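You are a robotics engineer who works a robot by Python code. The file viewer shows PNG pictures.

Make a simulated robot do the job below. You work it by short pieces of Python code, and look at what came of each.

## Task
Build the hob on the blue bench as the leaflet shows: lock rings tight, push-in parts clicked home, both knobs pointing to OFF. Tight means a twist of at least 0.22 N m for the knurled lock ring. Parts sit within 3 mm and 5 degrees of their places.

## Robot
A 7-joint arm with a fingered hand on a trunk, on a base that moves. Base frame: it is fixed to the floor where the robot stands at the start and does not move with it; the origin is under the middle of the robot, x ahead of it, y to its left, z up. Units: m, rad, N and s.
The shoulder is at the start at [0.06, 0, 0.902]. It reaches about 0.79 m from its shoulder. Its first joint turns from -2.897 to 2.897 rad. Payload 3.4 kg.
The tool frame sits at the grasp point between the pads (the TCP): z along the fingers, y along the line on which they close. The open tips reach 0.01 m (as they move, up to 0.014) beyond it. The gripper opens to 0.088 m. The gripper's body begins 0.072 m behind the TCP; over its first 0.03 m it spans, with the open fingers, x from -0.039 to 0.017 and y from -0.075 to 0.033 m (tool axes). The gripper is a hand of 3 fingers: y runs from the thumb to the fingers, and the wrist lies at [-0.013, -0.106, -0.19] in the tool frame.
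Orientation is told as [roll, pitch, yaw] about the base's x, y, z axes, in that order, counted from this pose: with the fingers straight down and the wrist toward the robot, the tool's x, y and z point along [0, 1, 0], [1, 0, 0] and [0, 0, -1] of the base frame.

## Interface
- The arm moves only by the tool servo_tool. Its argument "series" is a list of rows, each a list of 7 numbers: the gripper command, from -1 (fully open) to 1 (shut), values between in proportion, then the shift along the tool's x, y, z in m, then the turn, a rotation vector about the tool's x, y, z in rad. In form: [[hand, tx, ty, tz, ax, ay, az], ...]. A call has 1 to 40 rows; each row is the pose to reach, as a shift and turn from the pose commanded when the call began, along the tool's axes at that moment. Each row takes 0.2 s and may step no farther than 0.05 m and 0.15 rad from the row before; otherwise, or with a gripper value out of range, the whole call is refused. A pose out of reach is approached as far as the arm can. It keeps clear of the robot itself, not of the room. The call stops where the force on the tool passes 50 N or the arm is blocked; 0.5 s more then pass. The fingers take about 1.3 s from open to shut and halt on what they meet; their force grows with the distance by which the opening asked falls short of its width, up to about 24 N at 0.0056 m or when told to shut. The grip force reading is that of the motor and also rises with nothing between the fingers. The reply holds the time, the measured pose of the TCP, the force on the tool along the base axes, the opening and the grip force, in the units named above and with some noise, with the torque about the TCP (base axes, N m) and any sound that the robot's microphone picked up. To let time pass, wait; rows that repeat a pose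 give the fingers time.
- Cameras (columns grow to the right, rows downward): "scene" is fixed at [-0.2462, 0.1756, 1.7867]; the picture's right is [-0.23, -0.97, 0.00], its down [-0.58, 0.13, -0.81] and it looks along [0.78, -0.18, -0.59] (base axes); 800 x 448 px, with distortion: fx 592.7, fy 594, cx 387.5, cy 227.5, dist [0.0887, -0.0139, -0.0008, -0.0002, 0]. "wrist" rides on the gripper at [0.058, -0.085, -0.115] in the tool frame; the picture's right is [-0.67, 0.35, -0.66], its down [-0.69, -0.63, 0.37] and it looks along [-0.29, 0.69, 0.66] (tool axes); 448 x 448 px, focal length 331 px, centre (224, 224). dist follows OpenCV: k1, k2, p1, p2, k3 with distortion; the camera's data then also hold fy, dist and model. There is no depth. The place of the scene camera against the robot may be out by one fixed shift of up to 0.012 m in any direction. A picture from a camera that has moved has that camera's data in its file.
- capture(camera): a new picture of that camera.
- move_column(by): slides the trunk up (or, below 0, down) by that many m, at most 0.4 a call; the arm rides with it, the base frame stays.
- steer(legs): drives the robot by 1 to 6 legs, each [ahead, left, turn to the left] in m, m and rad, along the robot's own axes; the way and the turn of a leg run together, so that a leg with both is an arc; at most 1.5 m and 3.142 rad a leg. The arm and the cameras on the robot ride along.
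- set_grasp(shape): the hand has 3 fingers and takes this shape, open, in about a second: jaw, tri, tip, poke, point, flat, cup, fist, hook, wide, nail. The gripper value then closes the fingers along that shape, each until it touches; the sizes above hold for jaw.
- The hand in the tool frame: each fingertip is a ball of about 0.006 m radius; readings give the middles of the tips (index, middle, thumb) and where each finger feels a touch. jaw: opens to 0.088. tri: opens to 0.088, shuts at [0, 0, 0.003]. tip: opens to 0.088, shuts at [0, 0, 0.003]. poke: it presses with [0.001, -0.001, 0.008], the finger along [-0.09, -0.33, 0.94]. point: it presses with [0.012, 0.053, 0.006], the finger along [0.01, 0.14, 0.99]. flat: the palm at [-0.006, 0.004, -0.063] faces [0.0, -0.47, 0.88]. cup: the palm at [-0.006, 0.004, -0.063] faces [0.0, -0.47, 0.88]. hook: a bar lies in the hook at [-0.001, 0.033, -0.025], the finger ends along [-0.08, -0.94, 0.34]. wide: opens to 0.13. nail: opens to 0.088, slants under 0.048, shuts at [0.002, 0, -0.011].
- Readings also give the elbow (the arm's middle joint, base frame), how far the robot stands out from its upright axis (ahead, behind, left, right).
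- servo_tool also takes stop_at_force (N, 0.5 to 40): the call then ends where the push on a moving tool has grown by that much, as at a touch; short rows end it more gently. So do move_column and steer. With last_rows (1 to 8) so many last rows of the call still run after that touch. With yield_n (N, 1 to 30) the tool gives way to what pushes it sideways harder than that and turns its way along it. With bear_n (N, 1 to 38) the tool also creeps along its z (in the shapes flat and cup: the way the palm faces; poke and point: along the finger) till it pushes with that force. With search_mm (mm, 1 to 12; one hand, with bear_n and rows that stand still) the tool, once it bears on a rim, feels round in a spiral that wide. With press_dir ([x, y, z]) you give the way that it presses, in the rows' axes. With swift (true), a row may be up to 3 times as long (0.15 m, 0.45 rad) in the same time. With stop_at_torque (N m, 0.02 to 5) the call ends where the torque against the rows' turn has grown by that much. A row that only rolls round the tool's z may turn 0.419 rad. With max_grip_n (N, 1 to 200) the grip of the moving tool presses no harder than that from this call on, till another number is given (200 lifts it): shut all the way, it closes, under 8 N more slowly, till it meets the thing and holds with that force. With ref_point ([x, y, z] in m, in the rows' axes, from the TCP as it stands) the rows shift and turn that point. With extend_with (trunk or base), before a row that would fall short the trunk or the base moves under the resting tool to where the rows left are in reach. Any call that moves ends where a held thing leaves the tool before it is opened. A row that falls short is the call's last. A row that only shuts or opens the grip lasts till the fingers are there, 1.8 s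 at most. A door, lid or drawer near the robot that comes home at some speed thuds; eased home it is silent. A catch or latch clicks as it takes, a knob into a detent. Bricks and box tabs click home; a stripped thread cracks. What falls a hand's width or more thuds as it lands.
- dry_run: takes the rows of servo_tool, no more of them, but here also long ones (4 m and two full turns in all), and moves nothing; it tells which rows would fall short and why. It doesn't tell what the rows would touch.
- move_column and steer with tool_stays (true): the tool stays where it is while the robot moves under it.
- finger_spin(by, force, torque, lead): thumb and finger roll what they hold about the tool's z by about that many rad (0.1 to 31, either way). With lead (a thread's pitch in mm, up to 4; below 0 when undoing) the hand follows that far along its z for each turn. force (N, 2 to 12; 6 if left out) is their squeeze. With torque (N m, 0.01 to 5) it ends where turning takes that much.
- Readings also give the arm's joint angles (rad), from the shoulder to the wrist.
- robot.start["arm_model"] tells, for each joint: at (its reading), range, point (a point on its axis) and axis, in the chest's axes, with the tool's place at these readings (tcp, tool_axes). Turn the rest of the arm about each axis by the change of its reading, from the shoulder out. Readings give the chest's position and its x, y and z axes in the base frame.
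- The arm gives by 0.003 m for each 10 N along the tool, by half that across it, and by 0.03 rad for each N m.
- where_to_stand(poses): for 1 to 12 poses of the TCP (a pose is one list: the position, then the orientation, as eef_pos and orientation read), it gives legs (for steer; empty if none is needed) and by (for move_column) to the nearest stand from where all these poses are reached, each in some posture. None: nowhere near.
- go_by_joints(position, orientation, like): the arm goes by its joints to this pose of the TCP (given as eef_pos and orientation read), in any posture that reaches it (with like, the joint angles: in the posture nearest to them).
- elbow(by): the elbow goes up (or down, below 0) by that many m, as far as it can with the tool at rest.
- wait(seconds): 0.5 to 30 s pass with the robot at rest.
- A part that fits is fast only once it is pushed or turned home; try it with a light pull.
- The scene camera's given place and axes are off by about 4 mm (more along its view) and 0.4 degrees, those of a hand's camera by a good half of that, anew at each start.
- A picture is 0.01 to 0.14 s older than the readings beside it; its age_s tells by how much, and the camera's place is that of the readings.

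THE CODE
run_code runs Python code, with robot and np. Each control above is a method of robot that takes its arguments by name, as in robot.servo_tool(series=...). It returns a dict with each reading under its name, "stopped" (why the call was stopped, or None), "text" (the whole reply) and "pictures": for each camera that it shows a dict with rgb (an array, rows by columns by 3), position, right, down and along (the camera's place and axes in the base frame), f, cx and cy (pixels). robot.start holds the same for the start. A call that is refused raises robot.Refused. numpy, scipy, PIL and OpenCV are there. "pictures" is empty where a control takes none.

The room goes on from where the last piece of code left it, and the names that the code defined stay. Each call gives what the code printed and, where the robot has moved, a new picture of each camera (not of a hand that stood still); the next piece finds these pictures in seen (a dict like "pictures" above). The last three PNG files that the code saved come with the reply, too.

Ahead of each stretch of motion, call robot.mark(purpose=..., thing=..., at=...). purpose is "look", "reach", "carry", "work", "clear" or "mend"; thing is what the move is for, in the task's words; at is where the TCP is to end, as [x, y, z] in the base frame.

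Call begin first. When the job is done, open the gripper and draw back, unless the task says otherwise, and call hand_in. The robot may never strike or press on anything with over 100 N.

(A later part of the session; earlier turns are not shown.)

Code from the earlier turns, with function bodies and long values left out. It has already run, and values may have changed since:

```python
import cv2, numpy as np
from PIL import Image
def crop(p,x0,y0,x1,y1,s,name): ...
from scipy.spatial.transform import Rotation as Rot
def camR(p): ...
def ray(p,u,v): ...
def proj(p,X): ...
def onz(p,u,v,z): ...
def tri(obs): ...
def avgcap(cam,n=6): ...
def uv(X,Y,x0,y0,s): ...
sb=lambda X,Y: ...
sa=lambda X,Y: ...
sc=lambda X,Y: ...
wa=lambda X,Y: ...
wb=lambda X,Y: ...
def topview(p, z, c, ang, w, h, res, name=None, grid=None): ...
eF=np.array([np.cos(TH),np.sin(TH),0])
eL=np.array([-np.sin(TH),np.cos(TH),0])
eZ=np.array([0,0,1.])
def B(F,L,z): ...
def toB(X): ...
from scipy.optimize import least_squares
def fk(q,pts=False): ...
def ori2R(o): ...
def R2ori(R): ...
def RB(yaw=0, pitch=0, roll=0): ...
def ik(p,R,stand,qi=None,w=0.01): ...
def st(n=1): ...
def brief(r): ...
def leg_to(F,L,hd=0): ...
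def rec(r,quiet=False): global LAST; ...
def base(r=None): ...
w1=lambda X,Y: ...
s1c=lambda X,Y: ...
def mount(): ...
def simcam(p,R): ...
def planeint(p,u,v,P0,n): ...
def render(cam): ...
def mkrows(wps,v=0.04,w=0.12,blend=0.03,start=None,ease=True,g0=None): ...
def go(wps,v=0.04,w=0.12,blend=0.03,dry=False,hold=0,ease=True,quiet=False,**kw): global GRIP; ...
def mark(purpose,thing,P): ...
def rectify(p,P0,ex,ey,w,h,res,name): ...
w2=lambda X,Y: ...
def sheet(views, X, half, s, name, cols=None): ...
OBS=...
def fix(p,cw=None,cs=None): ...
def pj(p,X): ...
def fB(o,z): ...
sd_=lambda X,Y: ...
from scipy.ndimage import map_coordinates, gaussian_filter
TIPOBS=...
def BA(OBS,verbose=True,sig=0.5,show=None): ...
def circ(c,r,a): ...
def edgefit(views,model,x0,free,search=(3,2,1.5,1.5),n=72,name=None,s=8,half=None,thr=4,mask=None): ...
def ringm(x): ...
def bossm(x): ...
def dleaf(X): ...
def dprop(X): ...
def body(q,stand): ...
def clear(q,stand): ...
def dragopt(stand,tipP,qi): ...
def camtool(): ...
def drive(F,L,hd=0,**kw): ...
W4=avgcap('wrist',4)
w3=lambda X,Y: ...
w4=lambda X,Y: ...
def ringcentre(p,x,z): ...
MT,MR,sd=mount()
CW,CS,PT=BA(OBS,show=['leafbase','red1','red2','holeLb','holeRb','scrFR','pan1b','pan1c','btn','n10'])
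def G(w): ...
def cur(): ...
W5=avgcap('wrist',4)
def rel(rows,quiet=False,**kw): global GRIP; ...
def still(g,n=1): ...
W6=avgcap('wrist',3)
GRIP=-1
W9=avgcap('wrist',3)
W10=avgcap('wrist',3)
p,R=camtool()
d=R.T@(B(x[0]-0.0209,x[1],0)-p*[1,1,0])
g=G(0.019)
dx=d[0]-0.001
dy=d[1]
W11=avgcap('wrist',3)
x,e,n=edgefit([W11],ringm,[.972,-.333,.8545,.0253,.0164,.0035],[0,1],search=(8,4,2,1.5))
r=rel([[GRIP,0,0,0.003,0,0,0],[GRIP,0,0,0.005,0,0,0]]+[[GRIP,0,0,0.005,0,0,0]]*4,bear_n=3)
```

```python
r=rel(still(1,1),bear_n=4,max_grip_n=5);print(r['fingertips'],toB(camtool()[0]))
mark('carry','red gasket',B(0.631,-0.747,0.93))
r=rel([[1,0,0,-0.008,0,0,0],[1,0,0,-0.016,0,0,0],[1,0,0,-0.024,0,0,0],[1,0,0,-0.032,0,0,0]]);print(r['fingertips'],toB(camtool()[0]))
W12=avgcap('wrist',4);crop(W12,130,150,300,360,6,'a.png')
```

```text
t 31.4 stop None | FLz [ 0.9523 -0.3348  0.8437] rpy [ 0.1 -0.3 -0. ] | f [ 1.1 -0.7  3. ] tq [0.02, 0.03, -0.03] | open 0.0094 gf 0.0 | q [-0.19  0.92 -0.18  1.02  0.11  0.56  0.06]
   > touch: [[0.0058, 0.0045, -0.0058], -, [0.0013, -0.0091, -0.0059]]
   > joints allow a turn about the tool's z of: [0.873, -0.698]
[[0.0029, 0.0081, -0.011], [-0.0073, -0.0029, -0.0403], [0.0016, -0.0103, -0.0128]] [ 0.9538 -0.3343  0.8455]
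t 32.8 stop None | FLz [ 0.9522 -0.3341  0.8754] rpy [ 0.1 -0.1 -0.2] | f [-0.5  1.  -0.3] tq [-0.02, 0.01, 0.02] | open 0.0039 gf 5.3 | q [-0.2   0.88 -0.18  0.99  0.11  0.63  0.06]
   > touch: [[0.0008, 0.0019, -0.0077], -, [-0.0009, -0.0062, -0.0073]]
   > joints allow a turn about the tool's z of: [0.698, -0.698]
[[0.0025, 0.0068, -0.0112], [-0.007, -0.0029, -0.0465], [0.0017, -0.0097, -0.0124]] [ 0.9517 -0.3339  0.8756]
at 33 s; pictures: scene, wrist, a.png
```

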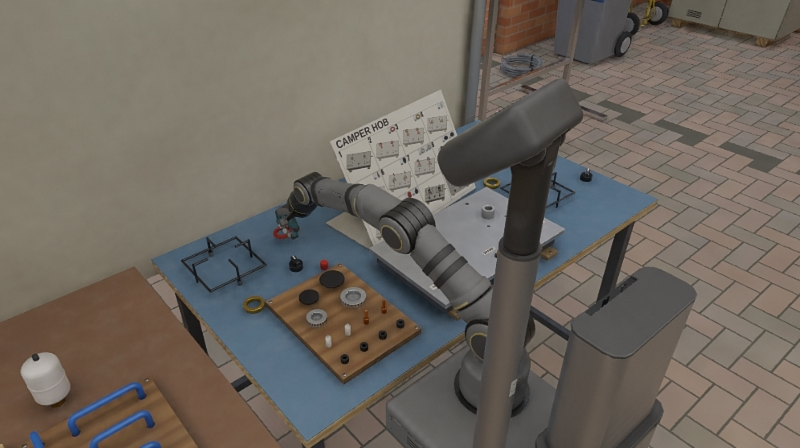

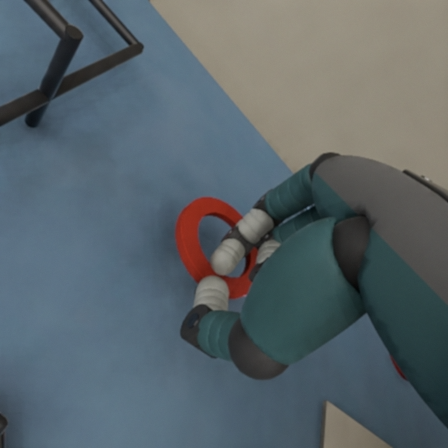

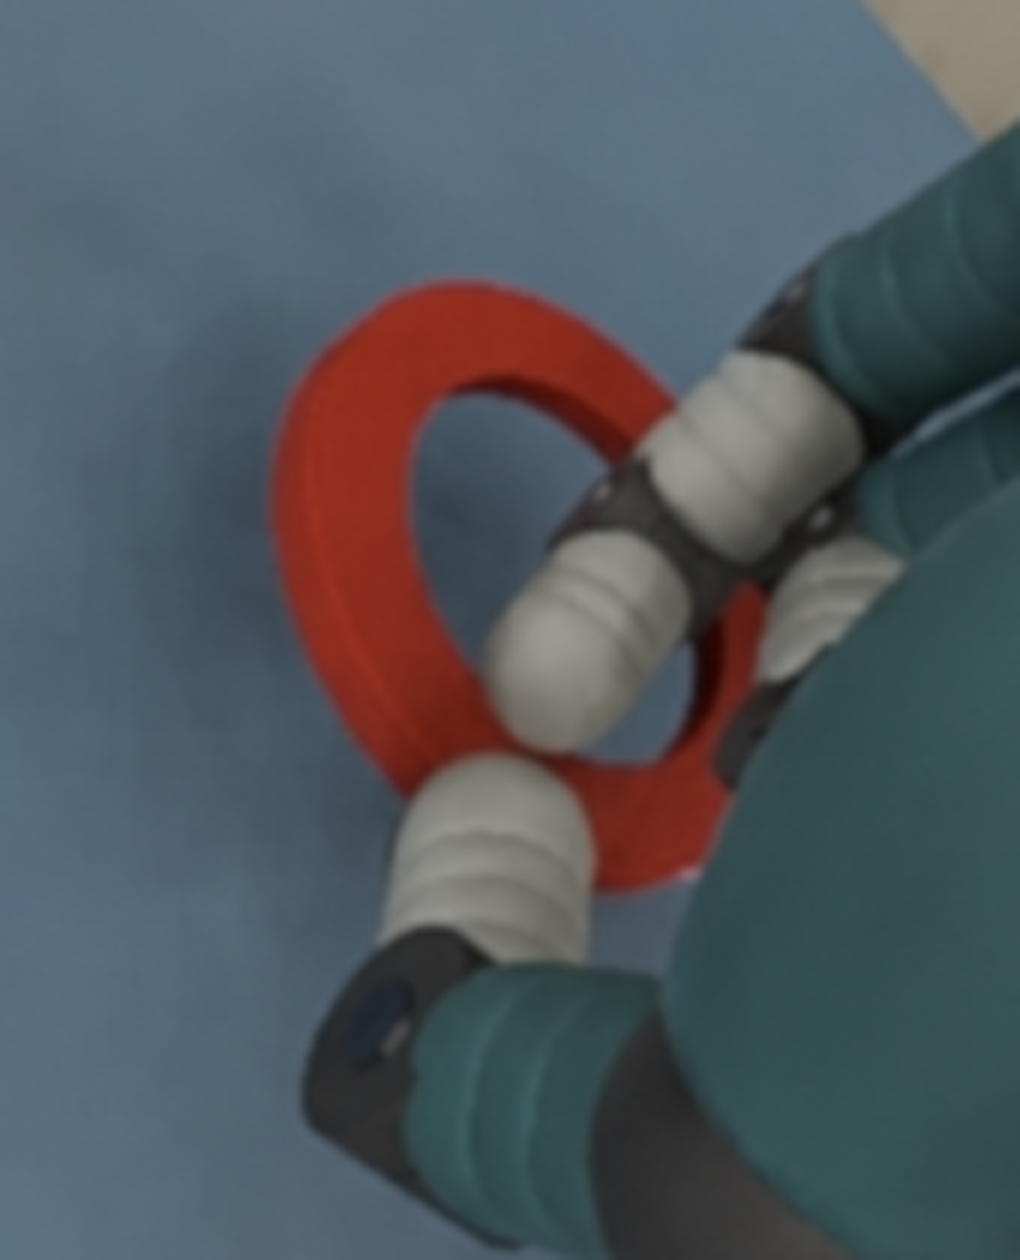

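```python
def circ2(c,r,a,E): return np.array(c)+r*(np.outer(np.cos(a),E[:,0])+np.outer(np.sin(a),E[:,1]))
EB=np.stack([eF,eL,eZ],1)
def efit(views,model,x0,free,search=(3,2,1.5,1.5),n=72,name=None,thr=4,mask=None,prior=None,pad=8,size=480):
    """model(x)-> list of (centre, radius, side, E)"""
    x=np.array(x0,float);views=[fix(p) for p in views];free=list(free)
    ims=[gaussian_filter(p['rgb'].astype(float),(0.5,0.5,0)) for p in views]
    A=np.linspace(0,2*np.pi,n,endpoint=False)
    def mod(x): return [m if len(m)>3 else tuple(m)+(EB,) for m in model(x)]
    for sr in search:
        M=[]
        for k,p in enumerate(views):
            for j,(c,r,side,E) in enumerate(mod(x)):
                P=circ2(c,r,A,E);d=(np.array(c)-p['position']);d-=E[:,2]*(d@E[:,2]);d/=np.linalg.norm(d);t=(P-c)@d/r
                sel=np.ones(n,bool) if side=='all' else (t>0.1 if side=='far' else t<-0.25)
                U=pj(p,P);T=pj(p,circ2(c,r,A+0.01,E))-U;T/=np.linalg.norm(T,axis=1)[:,None];Nn=np.stack([-T[:,1],T[:,0]],1)
                ss=np.arange(-sr,sr+.01,0.1)
                for i in np.where(sel)[0]:
                    if not(2<U[i,0]<p['rgb'].shape[1]-3 and 2<U[i,1]<p['rgb'].shape[0]-3): continue
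                    if mask is not None and mask(k,U[i],j): continue
                    Q=U[i]+ss[:,None]*Nn[i]
                    g=np.sqrt(sum((map_coordinates(ims[k][...,ch],(Q+.7*Nn[i])[:,::-1].T,order=1)-map_coordinates(ims[k][...,ch],(Q-.7*Nn[i])[:,::-1].T,order=1))**2 for ch in range(3)))
                    g=gaussian_filter(g,3,mode='nearest');b=np.argmax(g)
                    if 0<b<len(ss)-1 and g[b]>thr: M.append((k,j,A[i],Q[b],Nn[i]))
        grp={}
        for k,j,a,q,nn in M: grp.setdefault((k,j),[]).append(np.r_[a,q,nn])
        grp={kk:np.array(v) for kk,v in grp.items()}
        def f(y):
            xx=x.copy();xx[free]=y;m=mod(xx)
            res=[((pj(views[k],circ2(m[j][0],m[j][1],g[:,0],m[j][3]))-g[:,1:3])*g[:,3:5]).sum(1) for (k,j),g in grp.items()]
            if prior: res.append(np.atleast_1d(prior(xx)))
            return np.concatenate(res)
        sol=least_squares(f,x[free],loss='cauchy',f_scale=0.4,x_scale='jac');x[free]=sol.x
    if name:
        tiles=[]
        for k,p in enumerate(views):
            m=mod(x);U=np.vstack([pj(p,circ2(c,r,A,E)) for c,r,_,E in m]);cc=(U.min(0)+U.max(0))/2;h=int((U.max(0)-U.min(0)).max()/2+pad);sc_=size/(2*h+1)
            x0_,y0_=int(cc[0])-h,int(cc[1])-h
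            im=cv2.copyMakeBorder(p['rgb'],300,300,300,300,cv2.BORDER_CONSTANT)[y0_+300:y0_+301+2*h,x0_+300:x0_+301+2*h]
            t=cv2.resize(im,(size,size),interpolation=cv2.INTER_CUBIC)
            for kk,j,a,q,nn in M:
                if kk==k:
                    u=pj(p,circ2(m[j][0],m[j][1],[a],m[j][3]))[0];cv2.circle(t,(int((u[0]-x0_+.5)*sc_),int((u[1]-y0_+.5)*sc_)),1,(0,255,0),-1)
            tiles.append(t)
        Image.fromarray(np.hstack(tiles)).save(name)
    return x,round(float(np.median(np.abs(sol.fun))),3),len(M)
def toolview(W):
    c=simcam(np.zeros(3),np.eye(3));c['rgb']=W['rgb'];return c
def polymask(poly):
    poly=np.array(poly,np.float32);return lambda k,u,j: cv2.pointPolygonTest(poly,(float(u[0]),float(u[1])),False)>0
def heldring(x): # tool frame: x,y,z of top face, rx, ry, Ro, Ri, h
    E=Rot.from_rotvec([x[3],x[4],0]).as_matrix();t=np.array(x[:3]);b=t+E[:,2]*x[7]
    return [(t,x[5],'far',E),(b,x[5],'near',E),(t,x[6],'near',E),(b,x[6],'far',E)]
pm=polymask([uv(X,Y,130,150,6) for X,Y in ((660,400),(470,640),(470,730),(390,790),(380,950),(620,950),(620,770),(640,720),(700,690),(700,900),(1000,900),(1000,400))])
HR,e,n=efit([toolview(W12)],heldring,[0.002,0.019,-0.007,0.1,0,.0253,.0164,.0035],range(5),search=(8,5,3,2,1.5),name='a.png',mask=pm,size=700);print(HR,e,n,np.degrees(HR[3:5]))
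E=Rot.from_rotvec([HR[3],HR[4],0]).as_matrix();print('band',HR[:3]-0.0209*E[:,1])
```

```text
[ 0.0047  0.0194 -0.0065  0.0791 -0.0478  0.0253  0.0164  0.0035] 0.38 71 [ 4.5345 -2.7411]
band [ 0.0047 -0.0015 -0.0082]
at 33 s; pictures: a.png
```

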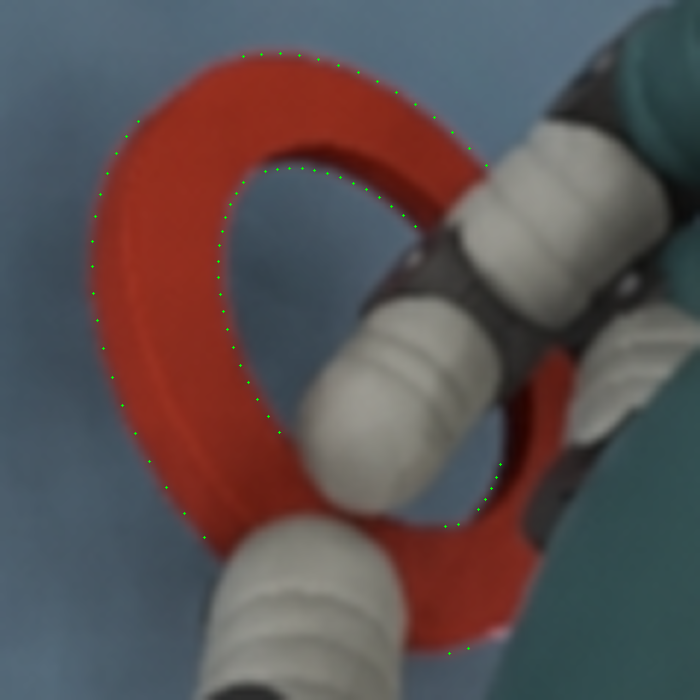

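```python
for W in (W5,W6,W9,W10):
    print(efit([W],ringm,[.973,-.333,.8545,.0253,.0164,.0035],[0,1,3,4,5],search=(5,3,2,1.5)))
r=go([(B(0.93,-0.335,0.93),RB(0)),(B(0.76,-0.38,0.99),RB(0,2)),(B(0.62,-0.535,0.99),RB(-5,5))],blend=0.08)
W13=avgcap('wrist',4);crop(W13,0,0,448,448,2.5,'a.png')
r=go([(B(0.622,-0.74,0.985),RB(-15,8))])
W14=avgcap('wrist',4);crop(W14,0,0,448,448,2.5,'b.png')
```

```text
(array([ 0.9708, -0.3326,  0.8545,  0.0253,  0.0164, -0.0003]), 0.1, 122)
(array([ 0.9711, -0.3326,  0.8545,  0.0251,  0.0163, -0.0001]), 0.106, 106)
(array([ 0.9745, -0.3322,  0.8545,  0.0255,  0.0163,  0.003 ]), 0.208, 107)
(array([ 0.9737, -0.3337,  0.8545,  0.0254,  0.0164,  0.0034]), 0.202, 121)
t 35.9 stop None | FLz [ 0.6215 -0.5358  0.9898] rpy [ 0.   5.1 -4.9] | f [-0.1 -0.2 -1. ] tq [0.04, -0.01, 0.05] | open 0.0038 gf 4.9 | q [-0.05 -0.4  -0.51  2.18  0.02  0.79 -0.4 ]
   > touch: [[0.0008, 0.0019, -0.0072], -, [0.0002, -0.005, -0.0071]]
   > joints allow a turn about the tool's z of: [2.793, -2.094]
t 38.6 stop None | FLz [ 0.6235 -0.7412  0.9848] rpy [  0.1   8.1 -14.8] | f [-1.  -0.  -0.7] tq [-0.01, 0.0, -0.01] | open 0.0035 gf 4.4 | q [ 0.2   0.34 -0.95  1.58  0.74  1.09 -1.08]
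   > touch: [[0.0014, 0.0018, -0.007], -, [0.0006, -0.0051, -0.0079]]
   > joints allow a turn about the tool's z of: [2.618, -1.222]
at 39 s; pictures: scene, wrist, a.png, b.png
```

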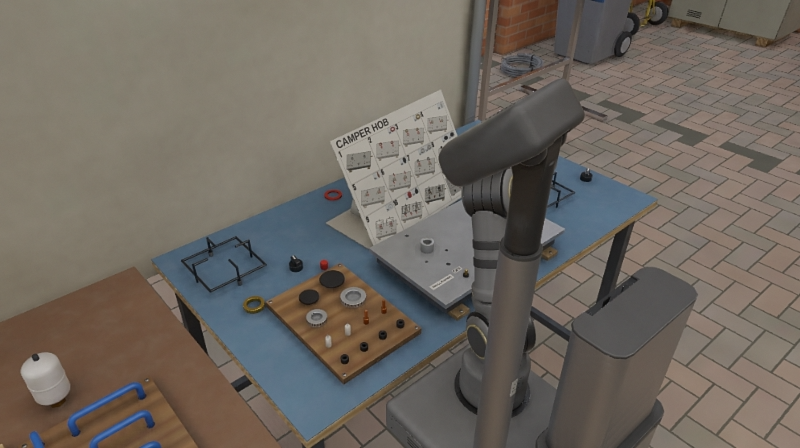

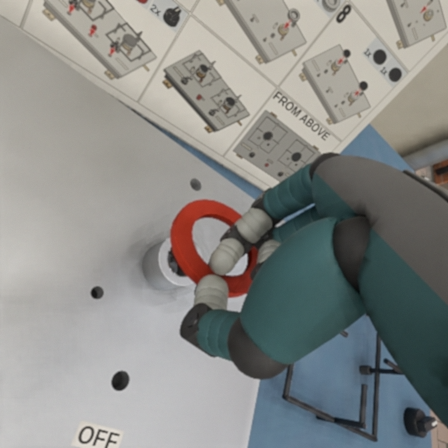

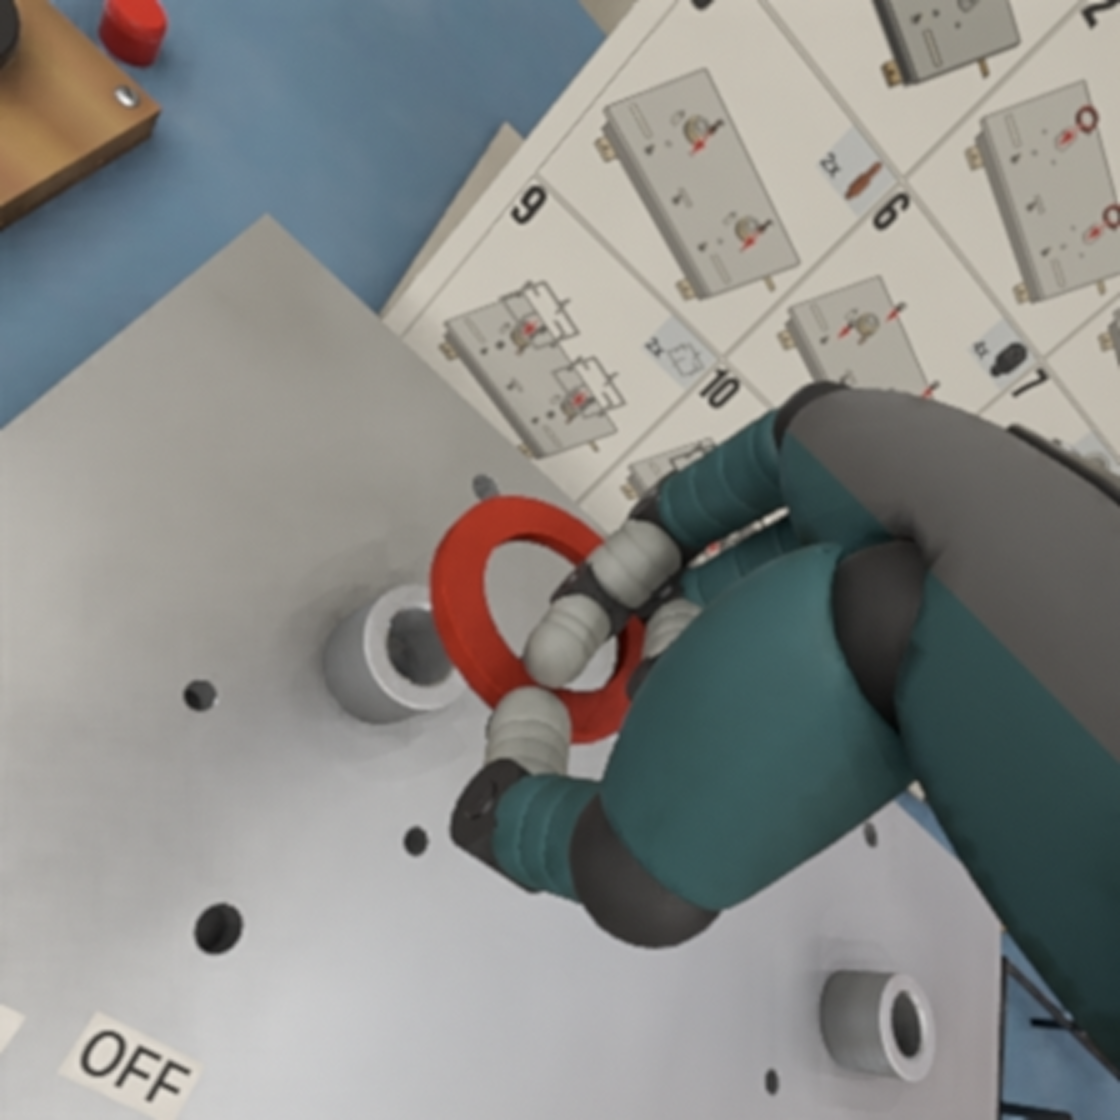

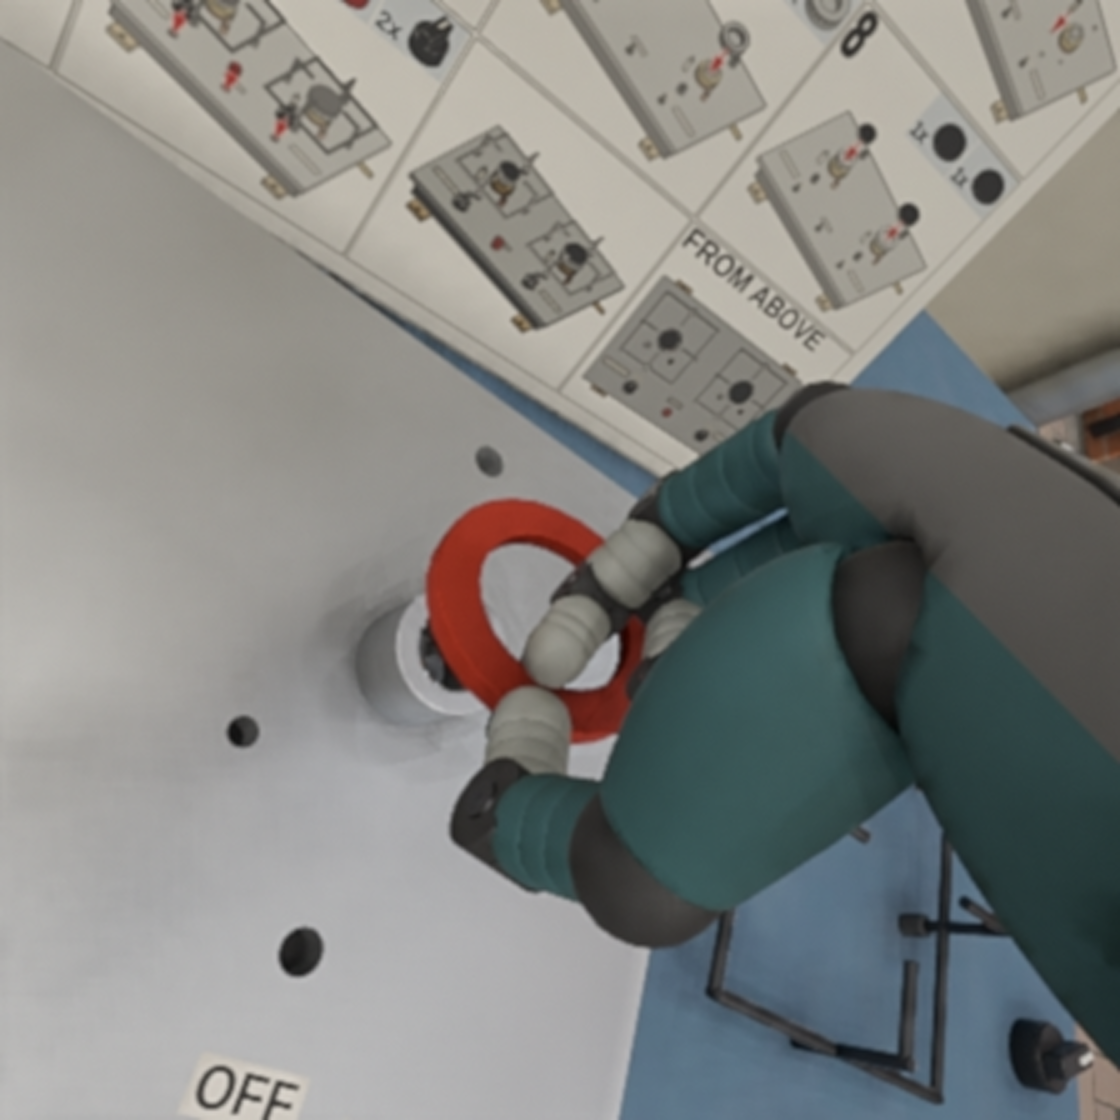

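```python
ZH=0.9095
def holeobs(p,F,L,r,z=None,search=(5,3,2,1.5),name=None):
    z=ZH if z is None else z
    x,e,n=efit([p],lambda x:[(B(x[0],x[1],z),x[2],'all')],[F,L,r],[0,1,2],search=search,n=48,name=name)
    return (p,)+tuple(pj(fix(p),B(x[0],x[1],z))[0]),x,e
w13=lambda X,Y:(W13,)+uv(X,Y,0,0,2.5)
w14=lambda X,Y:(W14,)+uv(X,Y,0,0,2.5)
def addhole(n,o,r):
    g=fB(o,ZH);ob,x,e=holeobs(o[0],g[0],g[1],r,search=(2.5,2,1.5));OBS.setdefault(n,[]).append(ob);print(n,x,e,np.round(np.array(ob[1:])-o[1:],1))
OBS['holeLb']=[sc(188,343)];OBS['holeLl']=[sc(266,447)];OBS['holeRb']=[sc(428,215),w1(754,975),w13(870,835)]
OBS['holeLr']=[sc(346,400)];OBS['holeLf']=[sc(353,456)];OBS['holeRl']=[sc(514,304),w13(772,1082)];OBS['holeRr']=[sc(584,264)];OBS['holeRf']=[sc(598,312)]
addhole('holeLb',w1(490,741),.0045);addhole('holeLb',w2(139,484),.0045);OBS['holeLb'].append(w13(484,487))
addhole('holeLl',w1(325,897),.0035);addhole('holeLl',w13(200,695),.0035);addhole('holeLr',w13(415,841),.0035);addhole('holeLf',w13(218,928),.0045)
addhole('holeRb',w14(488,461),.0045);addhole('holeRl',w14(243,731),.0035);addhole('holeRf',w14(301,951),.0045)
OBS['hobFL'].append(w13(267,213));OBS['n9'].append(w13(529,206));OBS['n10'].append(w13(718,389));OBS['scrFR'].append(w13(126,97));OBS['leafbase'].append(w13(506,122))
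OBS['n6']=[w2(637,225),w13(891,211),sa(374,553)];OBS['n8']=[w14(859,33),sa(676,388)]
del OBS['holeRr']
PLANES=[['hobFL','hobFR','holeLb','holeLl','holeRb','holeLr','holeLf','holeRl','holeRf'],['scrFR','scrFL','scrNL','scrNR'],['red1','red2'],['pan1c','pan1b','pan2a']]
EXTRA=[lambda X:(X['red1'][2]-(0.8505+0.002))/0.0006]
DV={}
def fix(p,cw=None,cs=None,dv=None):
    if p.get('fixed'): return p
    c=(CS if cs is None else cs) if 'dist' in p else (CW if cw is None else cw)+(DV.get(id(p),0) if dv is None else dv)
    Rc=camR(p).T;q=dict(p);q['position']=np.array(p['position'])+Rc@c[:3]
    Rn=Rc@Rot.from_rotvec(c[3:]).as_matrix();q['right'],q['down'],q['along']=Rn[:,0],Rn[:,1],Rn[:,2];q['fixed']=True;return q
def BA(OBS,sig=0.4,show=None):
    global CW,CS,PT
    names=list(OBS);X0=np.array([tri([(fix(p),u,v) for p,u,v in OBS[n]])[0] for n in names]);c0=simcam(np.zeros(3),np.eye(3))
    V={}
    for n in names:
        for p,u,v in OBS[n]: V.setdefault(id(p),[p,[],[]]);V[id(p)][1].append(names.index(n));V[id(p)][2].append((u,v))
    wv=[k for k in V if 'dist' not in V[k][0]];nv=len(wv)
    def f(x):
        cw,cs=x[:6],x[6:12];dv=x[12:12+6*nv].reshape(-1,6);X=x[12+6*nv:].reshape(-1,3)
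        res=[cw/np.r_[[.002]*3,[.004]*3],cs/np.r_[[.008]*3,[.007]*3],(dv/np.r_[[.0007]*3,[.0015]*3]).ravel()]
        for k,(p,idx,U) in V.items():
            res.append(((pj(fix(p,cw,cs,dv[wv.index(k)] if k in wv else None),X[idx])-U)/sig).ravel())
        for pl in PLANES:
            z=X[[names.index(n) for n in pl if n in names],2];res.append((z-z.mean())/0.0002)
        c=fix(c0,cw,cs,np.zeros(6))
        for t,q,s in TIPOBS: res.append((pj(c,np.array(t))[0]-q)/s)
        for fn in EXTRA: res.append(np.atleast_1d(fn(dict(zip(names,X)))))
        return np.concatenate(res)
    s=least_squares(f,np.r_[CW,CS,np.concatenate([DV.get(k,np.zeros(6)) for k in wv]),X0.ravel()],loss='soft_l1',x_scale=0.001,max_nfev=25)
    CW,CS=s.x[:6],s.x[6:12];X=s.x[12+6*nv:].reshape(-1,3);sd=np.sqrt(np.diag(np.linalg.inv(s.jac.T@s.jac)))
    for i,k in enumerate(wv): DV[k]=s.x[12+6*i:18+6*i]
    print('cw',CW,sd[:6]);print('cs',CS);print('dv rms',np.sqrt((s.x[12:12+6*nv].reshape(-1,6)**2).mean(0)))
    for i,n in enumerate(names):
        if show is None or any(n.startswith(a) for a in show): print(n,toB(X[i]),'sd',(sd[12+6*nv+3*i:15+6*nv+3*i]*1000).round(1),[tuple((pj(fix(p),X[i])[0]-[u,v]).round(1).tolist()) for p,u,v in OBS[n]])
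    PT=dict(zip(names,X))
BA(OBS,show=['hole','hob','red','scrFR'])
```

```text
holeLb [ 0.7212 -0.5317  0.0045] 0.098 [-0.1 -0.2]
holeLb [ 0.7223 -0.5312  0.0049] 0.117 [ 0. -0.]
holeLl [ 0.6168 -0.4991  0.0033] 0.001 [-0.1 -0.1]
holeLl [ 0.6182 -0.4987  0.0035] 0.098 [-0.1 -0.1]
holeLr [ 0.618  -0.564   0.0034] 0.096 [ 0.2 -0. ]
holeLf [ 0.5794 -0.5314  0.005 ] 0.029 [0.2 0.1]
holeRb [ 0.7224 -0.7486  0.0049] 0.1 [0.4 0.1]
holeRl [ 0.6176 -0.7157  0.0035] 0.087 [-0.   0.1]
holeRf [ 0.5785 -0.7487  0.005 ] 0.018 [0.  0.2]
cw [ 0.0006  0.0004  0.0023 -0.0033  0.0003 -0.0023] [0.0006 0.0006 0.0013 0.002  0.0021 0.0018]
cs [ 0.0007 -0.0047 -0.0006  0.0023 -0.0002  0.0005]
dv rms [0.0003 0.0003 0.0004 0.0003 0.0008 0.0012]
red1 [ 0.9704 -0.3326  0.8525] sd [1.3 0.9 0.6] [(-0.0, -0.0), (-0.1, -0.1), (0.1, 0.0), (0.1, -0.1), (-0.0, 0.1)]
red2 [ 1.0627 -0.5539  0.8525] sd [2.6 1.2 0.6] [(-0.0, 0.0), (0.1, -0.0)]
scrFR [ 0.7818 -0.3671  0.8663] sd [1.2 0.8 1.1] [(-0.1, 0.3), (0.0, -0.1), (-0.2, 0.0), (0.0, 0.4), (0.2, -0.3)]
hobFL [ 0.7438 -0.4306  0.9107] sd [1.2 0.7 1.1] [(-0.1, -1.4), (0.0, -0.0), (-0.2, -1.5), (-0.2, 0.5)]
hobFR [ 0.7454 -0.8483  0.9107] sd [1.7 1.2 1.1] [(-0.4, -0.2), (0.2, 0.6), (-0.1, -0.1)]
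holeLb [ 0.7215 -0.5312  0.9107] sd [1.2 0.7 1.1] [(-0.3, -0.0), (-0.1, -0.2), (-0.1, -0.1), (0.3, 0.4)]
holeLl [ 0.617  -0.4987  0.9107] sd [1.1 0.7 1.1] [(0.0, -0.1), (0.1, -0.2), (-0.1, 0.1)]
holeRb [ 0.7217 -0.7477  0.9107] sd [1.4 0.8 1.1] [(0.0, -0.1), (-0.2, 0.1), (0.2, -0.1), (-0.0, -0.0)]
holeLr [ 0.617  -0.5645  0.9107] sd [1.1 0.7 1.1] [(-0.1, 0.2), (0.0, 0.0)]
holeLf [ 0.5781 -0.5316  0.9107] sd [1.1 0.7 1.1] [(0.1, -0.2), (-0.0, -0.0)]
holeRl [ 0.6169 -0.7147  0.9107] sd [1.2 0.8 1.1] [(0.2, 0.0), (-0.1, 0.0), (0.0, -0.0)]
holeRf [ 0.5777 -0.7477  0.9107] sd [1.2 0.9 1.1] [(-0.1, -0.0), (0.0, 0.0)]
at 39 s; pictures: none, as the robot has not moved
```

```python
ZH=PT['holeLb'][2]
cL=toB((PT['holeLb']+PT['holeLf'])/2);cR=toB((PT['holeRb']+PT['holeRf'])/2);print(cL,cR)
def boss2(x):
    return [(B(cL[0]+x[0],cL[1]+x[1],x[2]),x[3],'all'),(B(cL[0]+x[0],cL[1]+x[1],ZH),x[3],'near'),(B(cR[0]+x[0],cR[1]+x[1],x[2]),x[3],'all'),(B(cR[0]+x[0],cR[1]+x[1],ZH),x[3],'near')]
ringpoly=[uv(X,Y,0,0,2.5) for X,Y in ((422,570),(428,630),(455,680),(485,715),(480,760),(700,760),(700,480),(480,480))]
xb,e,n=efit([W13,W14],boss2,[0,0,0.933,0.015],range(4),mask=polymask(ringpoly),search=(3,2,1.5,1.2));print(xb,e,n)
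def bossone(c): return lambda x:[(B(c[0]+x[0],c[1]+x[1],x[2]),x[3],'all'),(B(c[0]+x[0],c[1]+x[1],ZH),x[3],'near')]
print(efit([W13],bossone(cL),xb,range(4),mask=polymask(ringpoly),search=(1.5,1.2),name='a.png',size=600))
print(efit([W13,W14],bossone(cR),xb,range(4),mask=polymask(ringpoly),search=(1.5,1.2),name='b.png',size=600))
HR2,e,n=efit([toolview(W14)],heldring,HR,[0,1,2,3,4,7],search=(4,3,2,1.5),name='c.png',mask=pm,size=700,prior=lambda x:np.array([(x[7]-.004)/.0003,(x[2]-np.sin(x[3])*.0209+.0088)/.0005]));print(HR2,e,n,np.degrees(HR2[3:5]))
```

```text
[ 0.6498 -0.5314  0.9107] [ 0.6497 -0.7477  0.9107]
[-0.     -0.      0.9344  0.016 ] 0.181 237
(array([-0.0002, -0.    ,  0.9343,  0.0158]), 0.108, 73)
(array([ 0.    , -0.0001,  0.9344,  0.0161]), 0.117, 164)
[ 0.0065  0.0178 -0.0073  0.0753 -0.1947  0.0253  0.0164  0.0031] 0.243 69 [  4.312  -11.1554]
at 39 s; pictures: a.png, b.png, c.png
```

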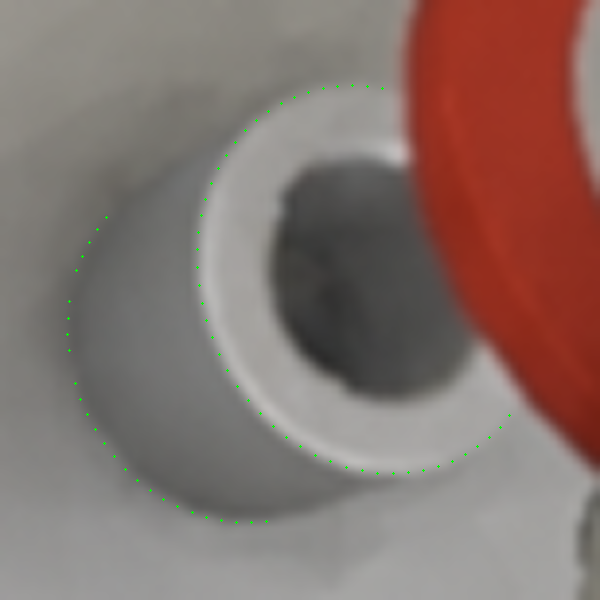

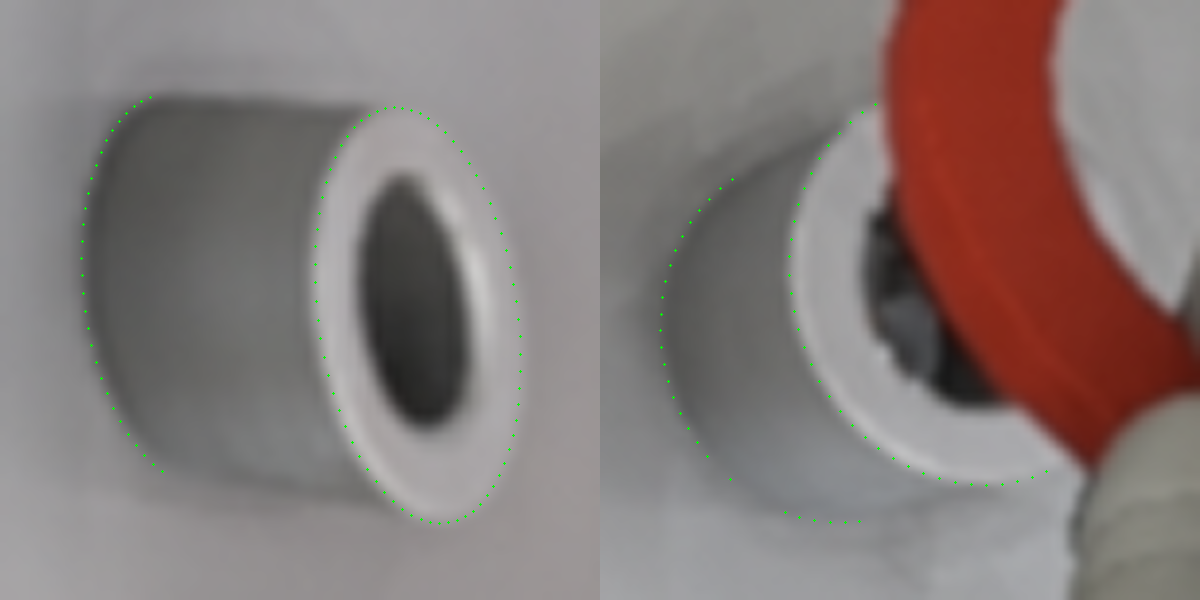

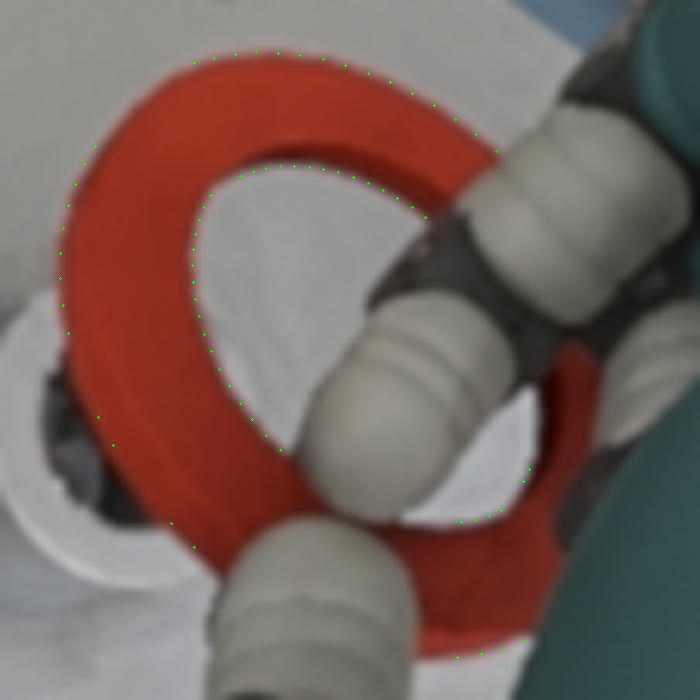

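```python
def redview(W):
    q=dict(fix(W));a=W['rgb'].astype(float);a=(a/255)**2.2
    s=(a[...,0]-a[...,1])
    q['rgb']=np.repeat((np.clip(s,-1,1)*500+100)[...,None],3,2);return q
def redview(W):
    q=dict(fix(W));a=W['rgb'].astype(float)
    s=a[...,0]-a[...,1];q['rgb']=np.repeat(np.clip(s+60,0,255).astype(np.uint8)[...,None],3,2);return q
for W in (W4,W5,W6,W9,W10):
    print(efit([redview(W)],ringm,[.973,-.333,.8545,.0253,.0164,.0035],[0,1,3,4,5],search=(5,3,2,1.5),thr=15))
def pinchprior(P):
    def f(x):
        E=Rot.from_rotvec([x[3],x[4],0]).as_matrix();d=E.T@(np.array(P)-x[:3])
        return np.array([(d[2]-x[7]/2)/.0006,(np.hypot(d[0],d[1])-.0209)/.0006])
    return f
for W,nm in ((W12,'a.png'),(W13,'b.png'),(W14,'c.png')):
    x,e,n=efit([redview(toolview(W))],heldring,[.005,.019,-.007,.07,-.1,.0253,.0164,.0035],[0,1,2,3,4],search=(5,3,2,1.5),name=nm,mask=pm,size=500,thr=15,n=144,prior=pinchprior([.001,-.0016,-.0074]));print(x,e,n,np.degrees(x[3:5]))
```

```text
(array([ 0.9707, -0.3326,  0.8545,  0.0255,  0.0165,  0.0028]), 0.103, 128)
(array([ 0.9702, -0.3324,  0.8545,  0.0257,  0.0165,  0.0032]), 0.134, 114)
(array([ 0.9704, -0.3323,  0.8545,  0.0257,  0.0164,  0.0032]), 0.147, 104)
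(array([ 0.974 , -0.3322,  0.8545,  0.0258,  0.0167,  0.0035]), 0.197, 107)
(array([ 0.9735, -0.3336,  0.8545,  0.0256,  0.0167,  0.0037]), 0.19, 127)
[ 0.0057  0.0177 -0.0086  0.0917 -0.0548  0.0253  0.0164  0.0035] 0.257 132 [ 5.2549 -3.1374]
[ 0.006   0.0188 -0.0065  0.0695 -0.1434  0.0253  0.0164  0.0035] 0.215 124 [ 3.9809 -8.2138]
[ 0.006   0.0189 -0.006   0.0597 -0.2044  0.0253  0.0164  0.0035] 0.216 122 [  3.4197 -11.7114]
at 39 s; pictures: a.png, b.png, c.png
```

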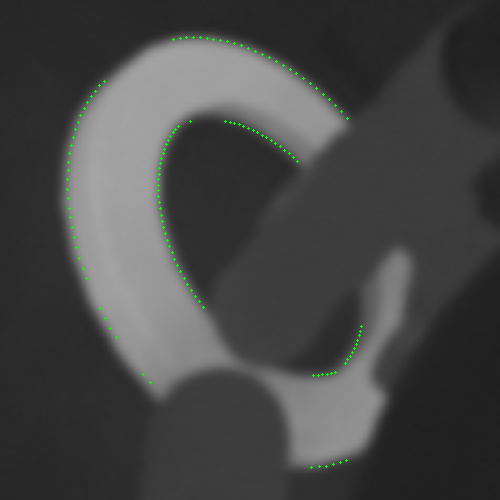

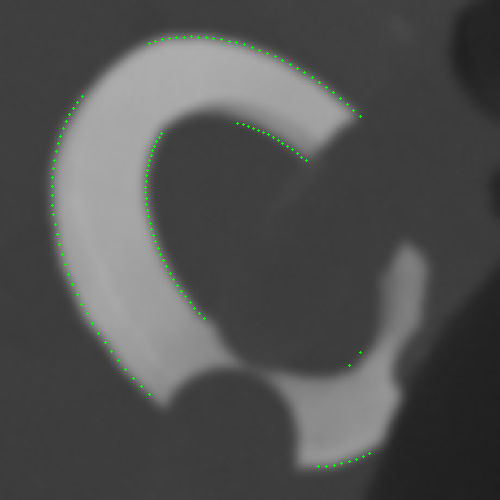

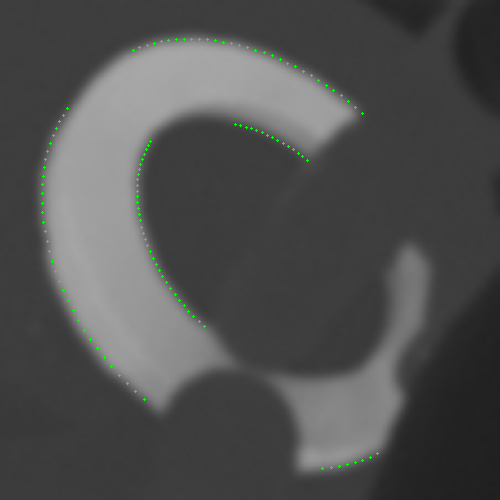

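```python
ZB=0.9344;RG=(0.0255,0.0166,0.0034)
HOLES={}
for s,c in (('L',cL),('R',cR)):
    HOLES[s+'b']=(B(c[0]+.0719,c[1],ZH),.005);HOLES[s+'f']=(B(c[0]-.0719,c[1],ZH),.005)
    HOLES[s+'l']=(B(c[0]-.0328,c[1]+.0329,ZH),.0035);HOLES[s+'r']=(B(c[0]-.0328,c[1]-.0329,ZH),.0035)
def toolof(W):
    R=camR(W).T@MR.T;U,_,Vt=np.linalg.svd(R);R=U@Vt;return np.array(W['position'])-R@MT,R
def locate(W,circles,name=None,mask=None,search=(3,2,1.5)):
    """tool pose in the hob model's frame, from world circles seen in W"""
    o=np.array(W['position']);DV.pop(id(W),None)
    def model(x):
        Q=Rot.from_rotvec(x[3:6]).as_matrix();return [(o+Q@(c[0]-o)+x[:3],c[1],c[2] if len(c)>2 else 'all',Q@EB) for c in circles]
    x,e,n=efit([W],model,np.zeros(6),range(6),search=search,n=36,name=name,mask=mask,prior=lambda x:x/np.r_[[.001]*3,[.002]*3]*0.5,size=900,thr=8)
    Q=Rot.from_rotvec(x[3:6]).as_matrix();p,R=toolof(W)
    pt=o+Q.T@(p-o-x[:3]);print('locate',toB(x[:3])*1000,x[3:]*1000,e,n,'tool',toB(pt))
    return pt,Q.T@R
def ringpose(h,c,yaw,tilt,off,dz,roll=0):
    Et=Rot.from_rotvec([h[3],h[4],0]).as_matrix();Ew=RB(yaw,tilt,roll);R=Ew@Et.T
    f=Ew[:,1]*[1,1,0];f/=np.linalg.norm(f)
    return B(c[0],c[1],ZB+dz)+off*f-R@(h[:3]+Et[:,2]*h[7]),R
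h=np.array([.0061,.019,-.0059,.057,-.235,*RG])
p,R=ringpose(h,cR,-15,6.5,0.001,0.006)
r=go([(p,R)],v=0.02,w=0.08)
W15=avgcap('wrist',3);crop(W15,60,150,300,400,4,'a.png')
pt,Rt=locate(W15,[HOLES['Rl'],HOLES['Rf'],HOLES['Rb']],name='b.png')
h,e,n=efit([redview(toolview(W15))],heldring,h,[0,1,2,3,4],search=(5,3,2,1.5),name='c.png',mask=pm,size=500,thr=15,n=144,prior=pinchprior([.001,-.0016,-.0074]));print(h,e,n,np.degrees(h[3:5]))
Et=Rot.from_rotvec([h[3],h[4],0]).as_matrix();print('ring bottom centre',toB(pt+Rt@(h[:3]+Et[:,2]*h[7]))-[cR[0],cR[1],ZB],'axis',toB(Rt@Et[:,2]))
```

```text
t 39.9 stop None | FLz [ 0.6323 -0.747   0.9375] rpy [ 13.2   3.3 -15.7] | f [-0.5 -0.8 -0.1] tq [-0.04, 0.01, 0.0] | open 0.0032 gf 4.5 | q [ 0.41  0.5  -0.85  1.59  1.06  1.19 -1.23]
   > touch: [[-0.0006, 0.0024, -0.0065], -, [0.0003, -0.0064, -0.0059]]
   > joints allow a turn about the tool's z of: [2.443, -1.222]
locate [-0.2005 -0.4331 -0.2297] [-1.1612 -0.4754  0.3332] 0.114 108 tool [ 0.6311 -0.7466  0.9378]
[ 0.0052  0.0181 -0.0077  0.0169 -0.2697  0.0255  0.0166  0.0034] 0.348 120 [  0.9702 -15.4528]
ring bottom centre [-0.0001 -0.0008  0.0076] axis [-0.0803 -0.0173 -0.9966]
at 40 s; pictures: scene, wrist, a.png, b.png, c.png
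```

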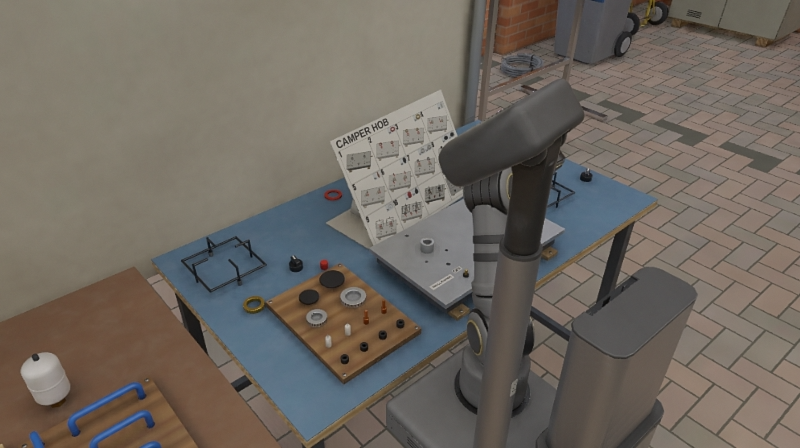

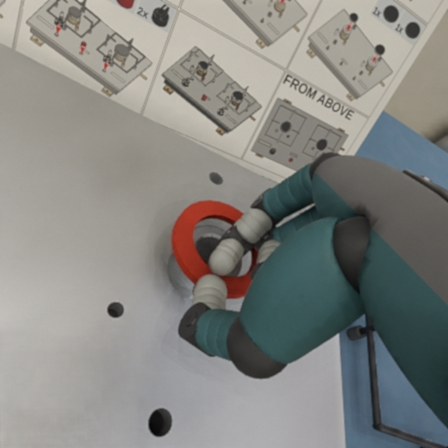

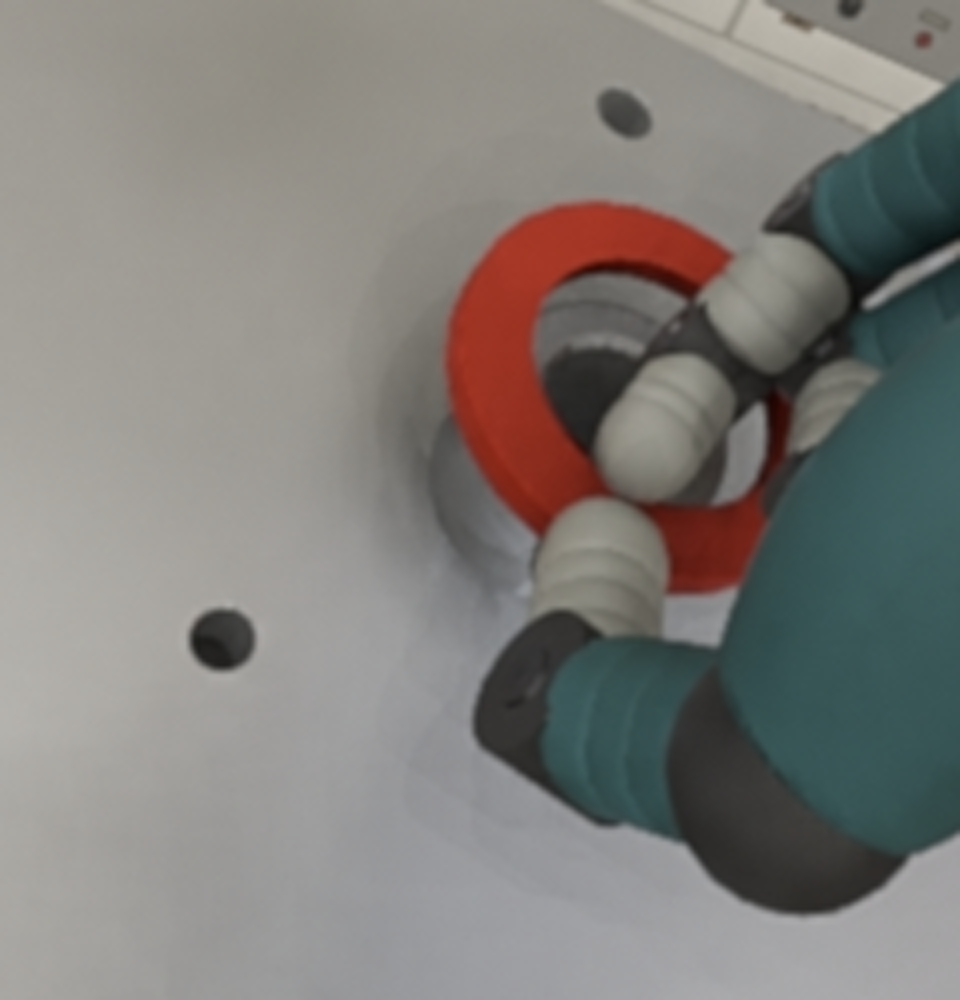

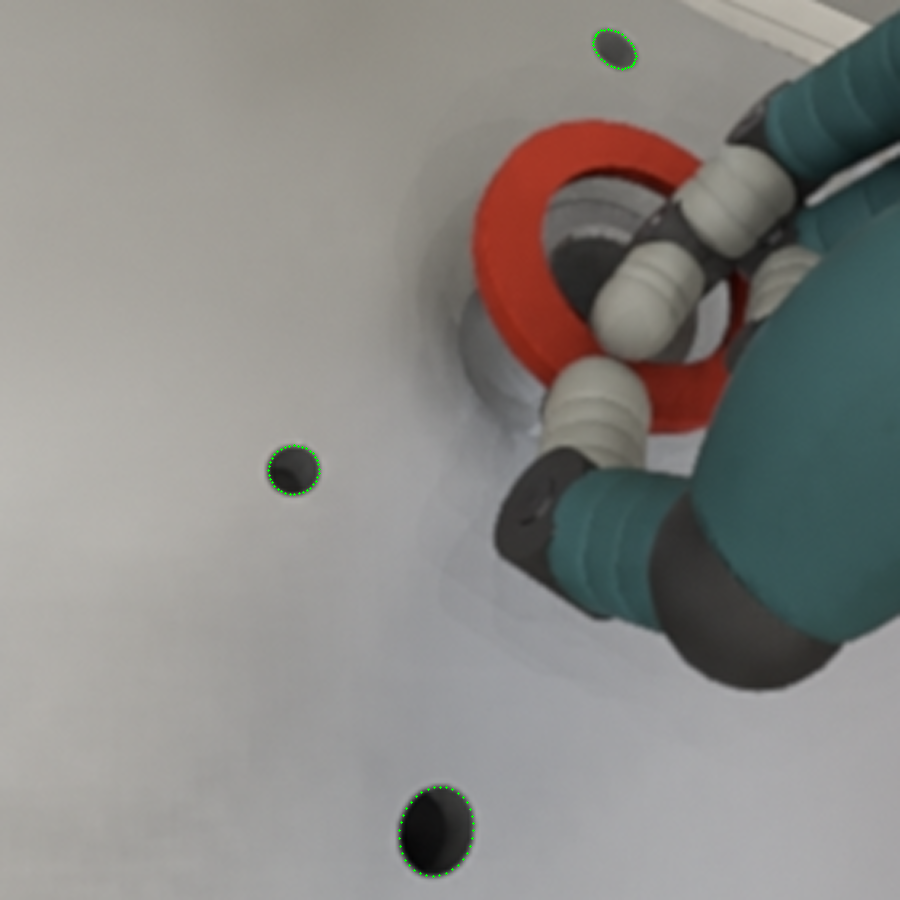

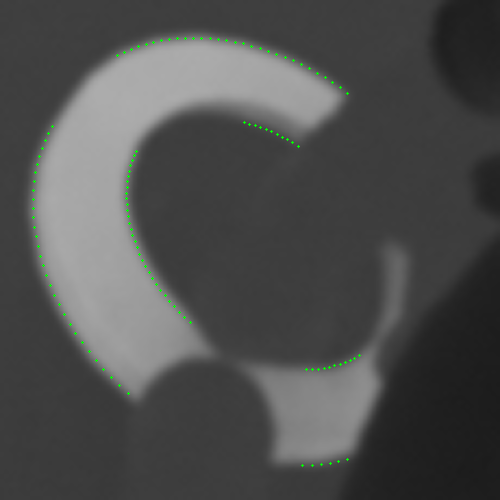

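```python
def wrows(R,steps,g=None,ref=None):
    """steps: (dF,dL,dz[,rotvec in bench axes]) in m, cumulative from now; ref: point (world offset from the TCP) to turn about"""
    rows=[]
    for s in steps:
        d=B(*s[:3]);rv=B(*s[3]) if len(s)>3 and s[3] is not None else np.zeros(3)
        if ref is not None: d=d+ref-Rot.from_rotvec(rv).apply(ref)
        gg=s[4] if len(s)>4 else (GRIP if g is None else g)
        rows.append([gg]+list(R.T@d)+list(R.T@rv))
    return rows
ref=Rt@(h[:3]+Et[:,2]*h[7]);ax=np.array([0.26,0.97,0])*np.radians(2.5)
r=rel(wrows(Rt,[(.0006,.0005,-.003,ax*.6),(.0008,.0007,-.006,ax),(.0008,.0007,-.0078,ax),(.0002,.0008,-.0088,ax)],ref=ref));print(r['fingertips'])
W16=avgcap('wrist',3);crop(W16,140,170,300,330,6,'a.png')
pt,Rt=locate(W16,[HOLES['Rl'],HOLES['Rf'],HOLES['Rb']])
h,e,n=efit([redview(toolview(W16))],heldring,h,[0,1,2,3,4],search=(5,3,2,1.5),name='c.png',mask=pm,size=500,thr=15,n=144,prior=pinchprior([.0,-.002,-.0065]));print(h,e,n,np.degrees(h[3:5]))
Et=Rot.from_rotvec([h[3],h[4],0]).as_matrix();print('ring bottom centre',toB(pt+Rt@(h[:3]+Et[:,2]*h[7]))-[cR[0],cR[1],ZB],'axis',toB(Rt@Et[:,2]))
```

```text
t 40.8 stop None | FLz [ 0.6321 -0.7456  0.9288] rpy [ 13.2   5.8 -15.6] | f [-0.1  0.5  0.9] tq [0.0, 0.04, 0.02] | open 0.0032 gf 5.0 | q [ 0.41  0.53 -0.85  1.57  1.04  1.2  -1.19]
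   > touch: [[0.0003, 0.0022, -0.0055], -, [0.0002, -0.0056, -0.0062]]
   > joints allow a turn about the tool's z of: [2.443, -1.222]
[[0.0035, 0.0056, -0.0114], [-0.0062, -0.0024, -0.0477], [0.0029, -0.0102, -0.0105]]
locate [ 1.4972 -0.522  -0.1932] [-0.9189  0.291   1.6245] 0.199 108 tool [ 0.631  -0.7462  0.9307]
[ 0.0052  0.0184 -0.0074  0.0137 -0.256   0.0255  0.0166  0.0034] 0.194 112 [  0.7834 -14.666 ]
ring bottom centre [ 0.0003 -0.0005 -0.0006] axis [-0.1165  0.0068 -0.9932]
at 41 s; pictures: scene, wrist, a.png, c.png
```

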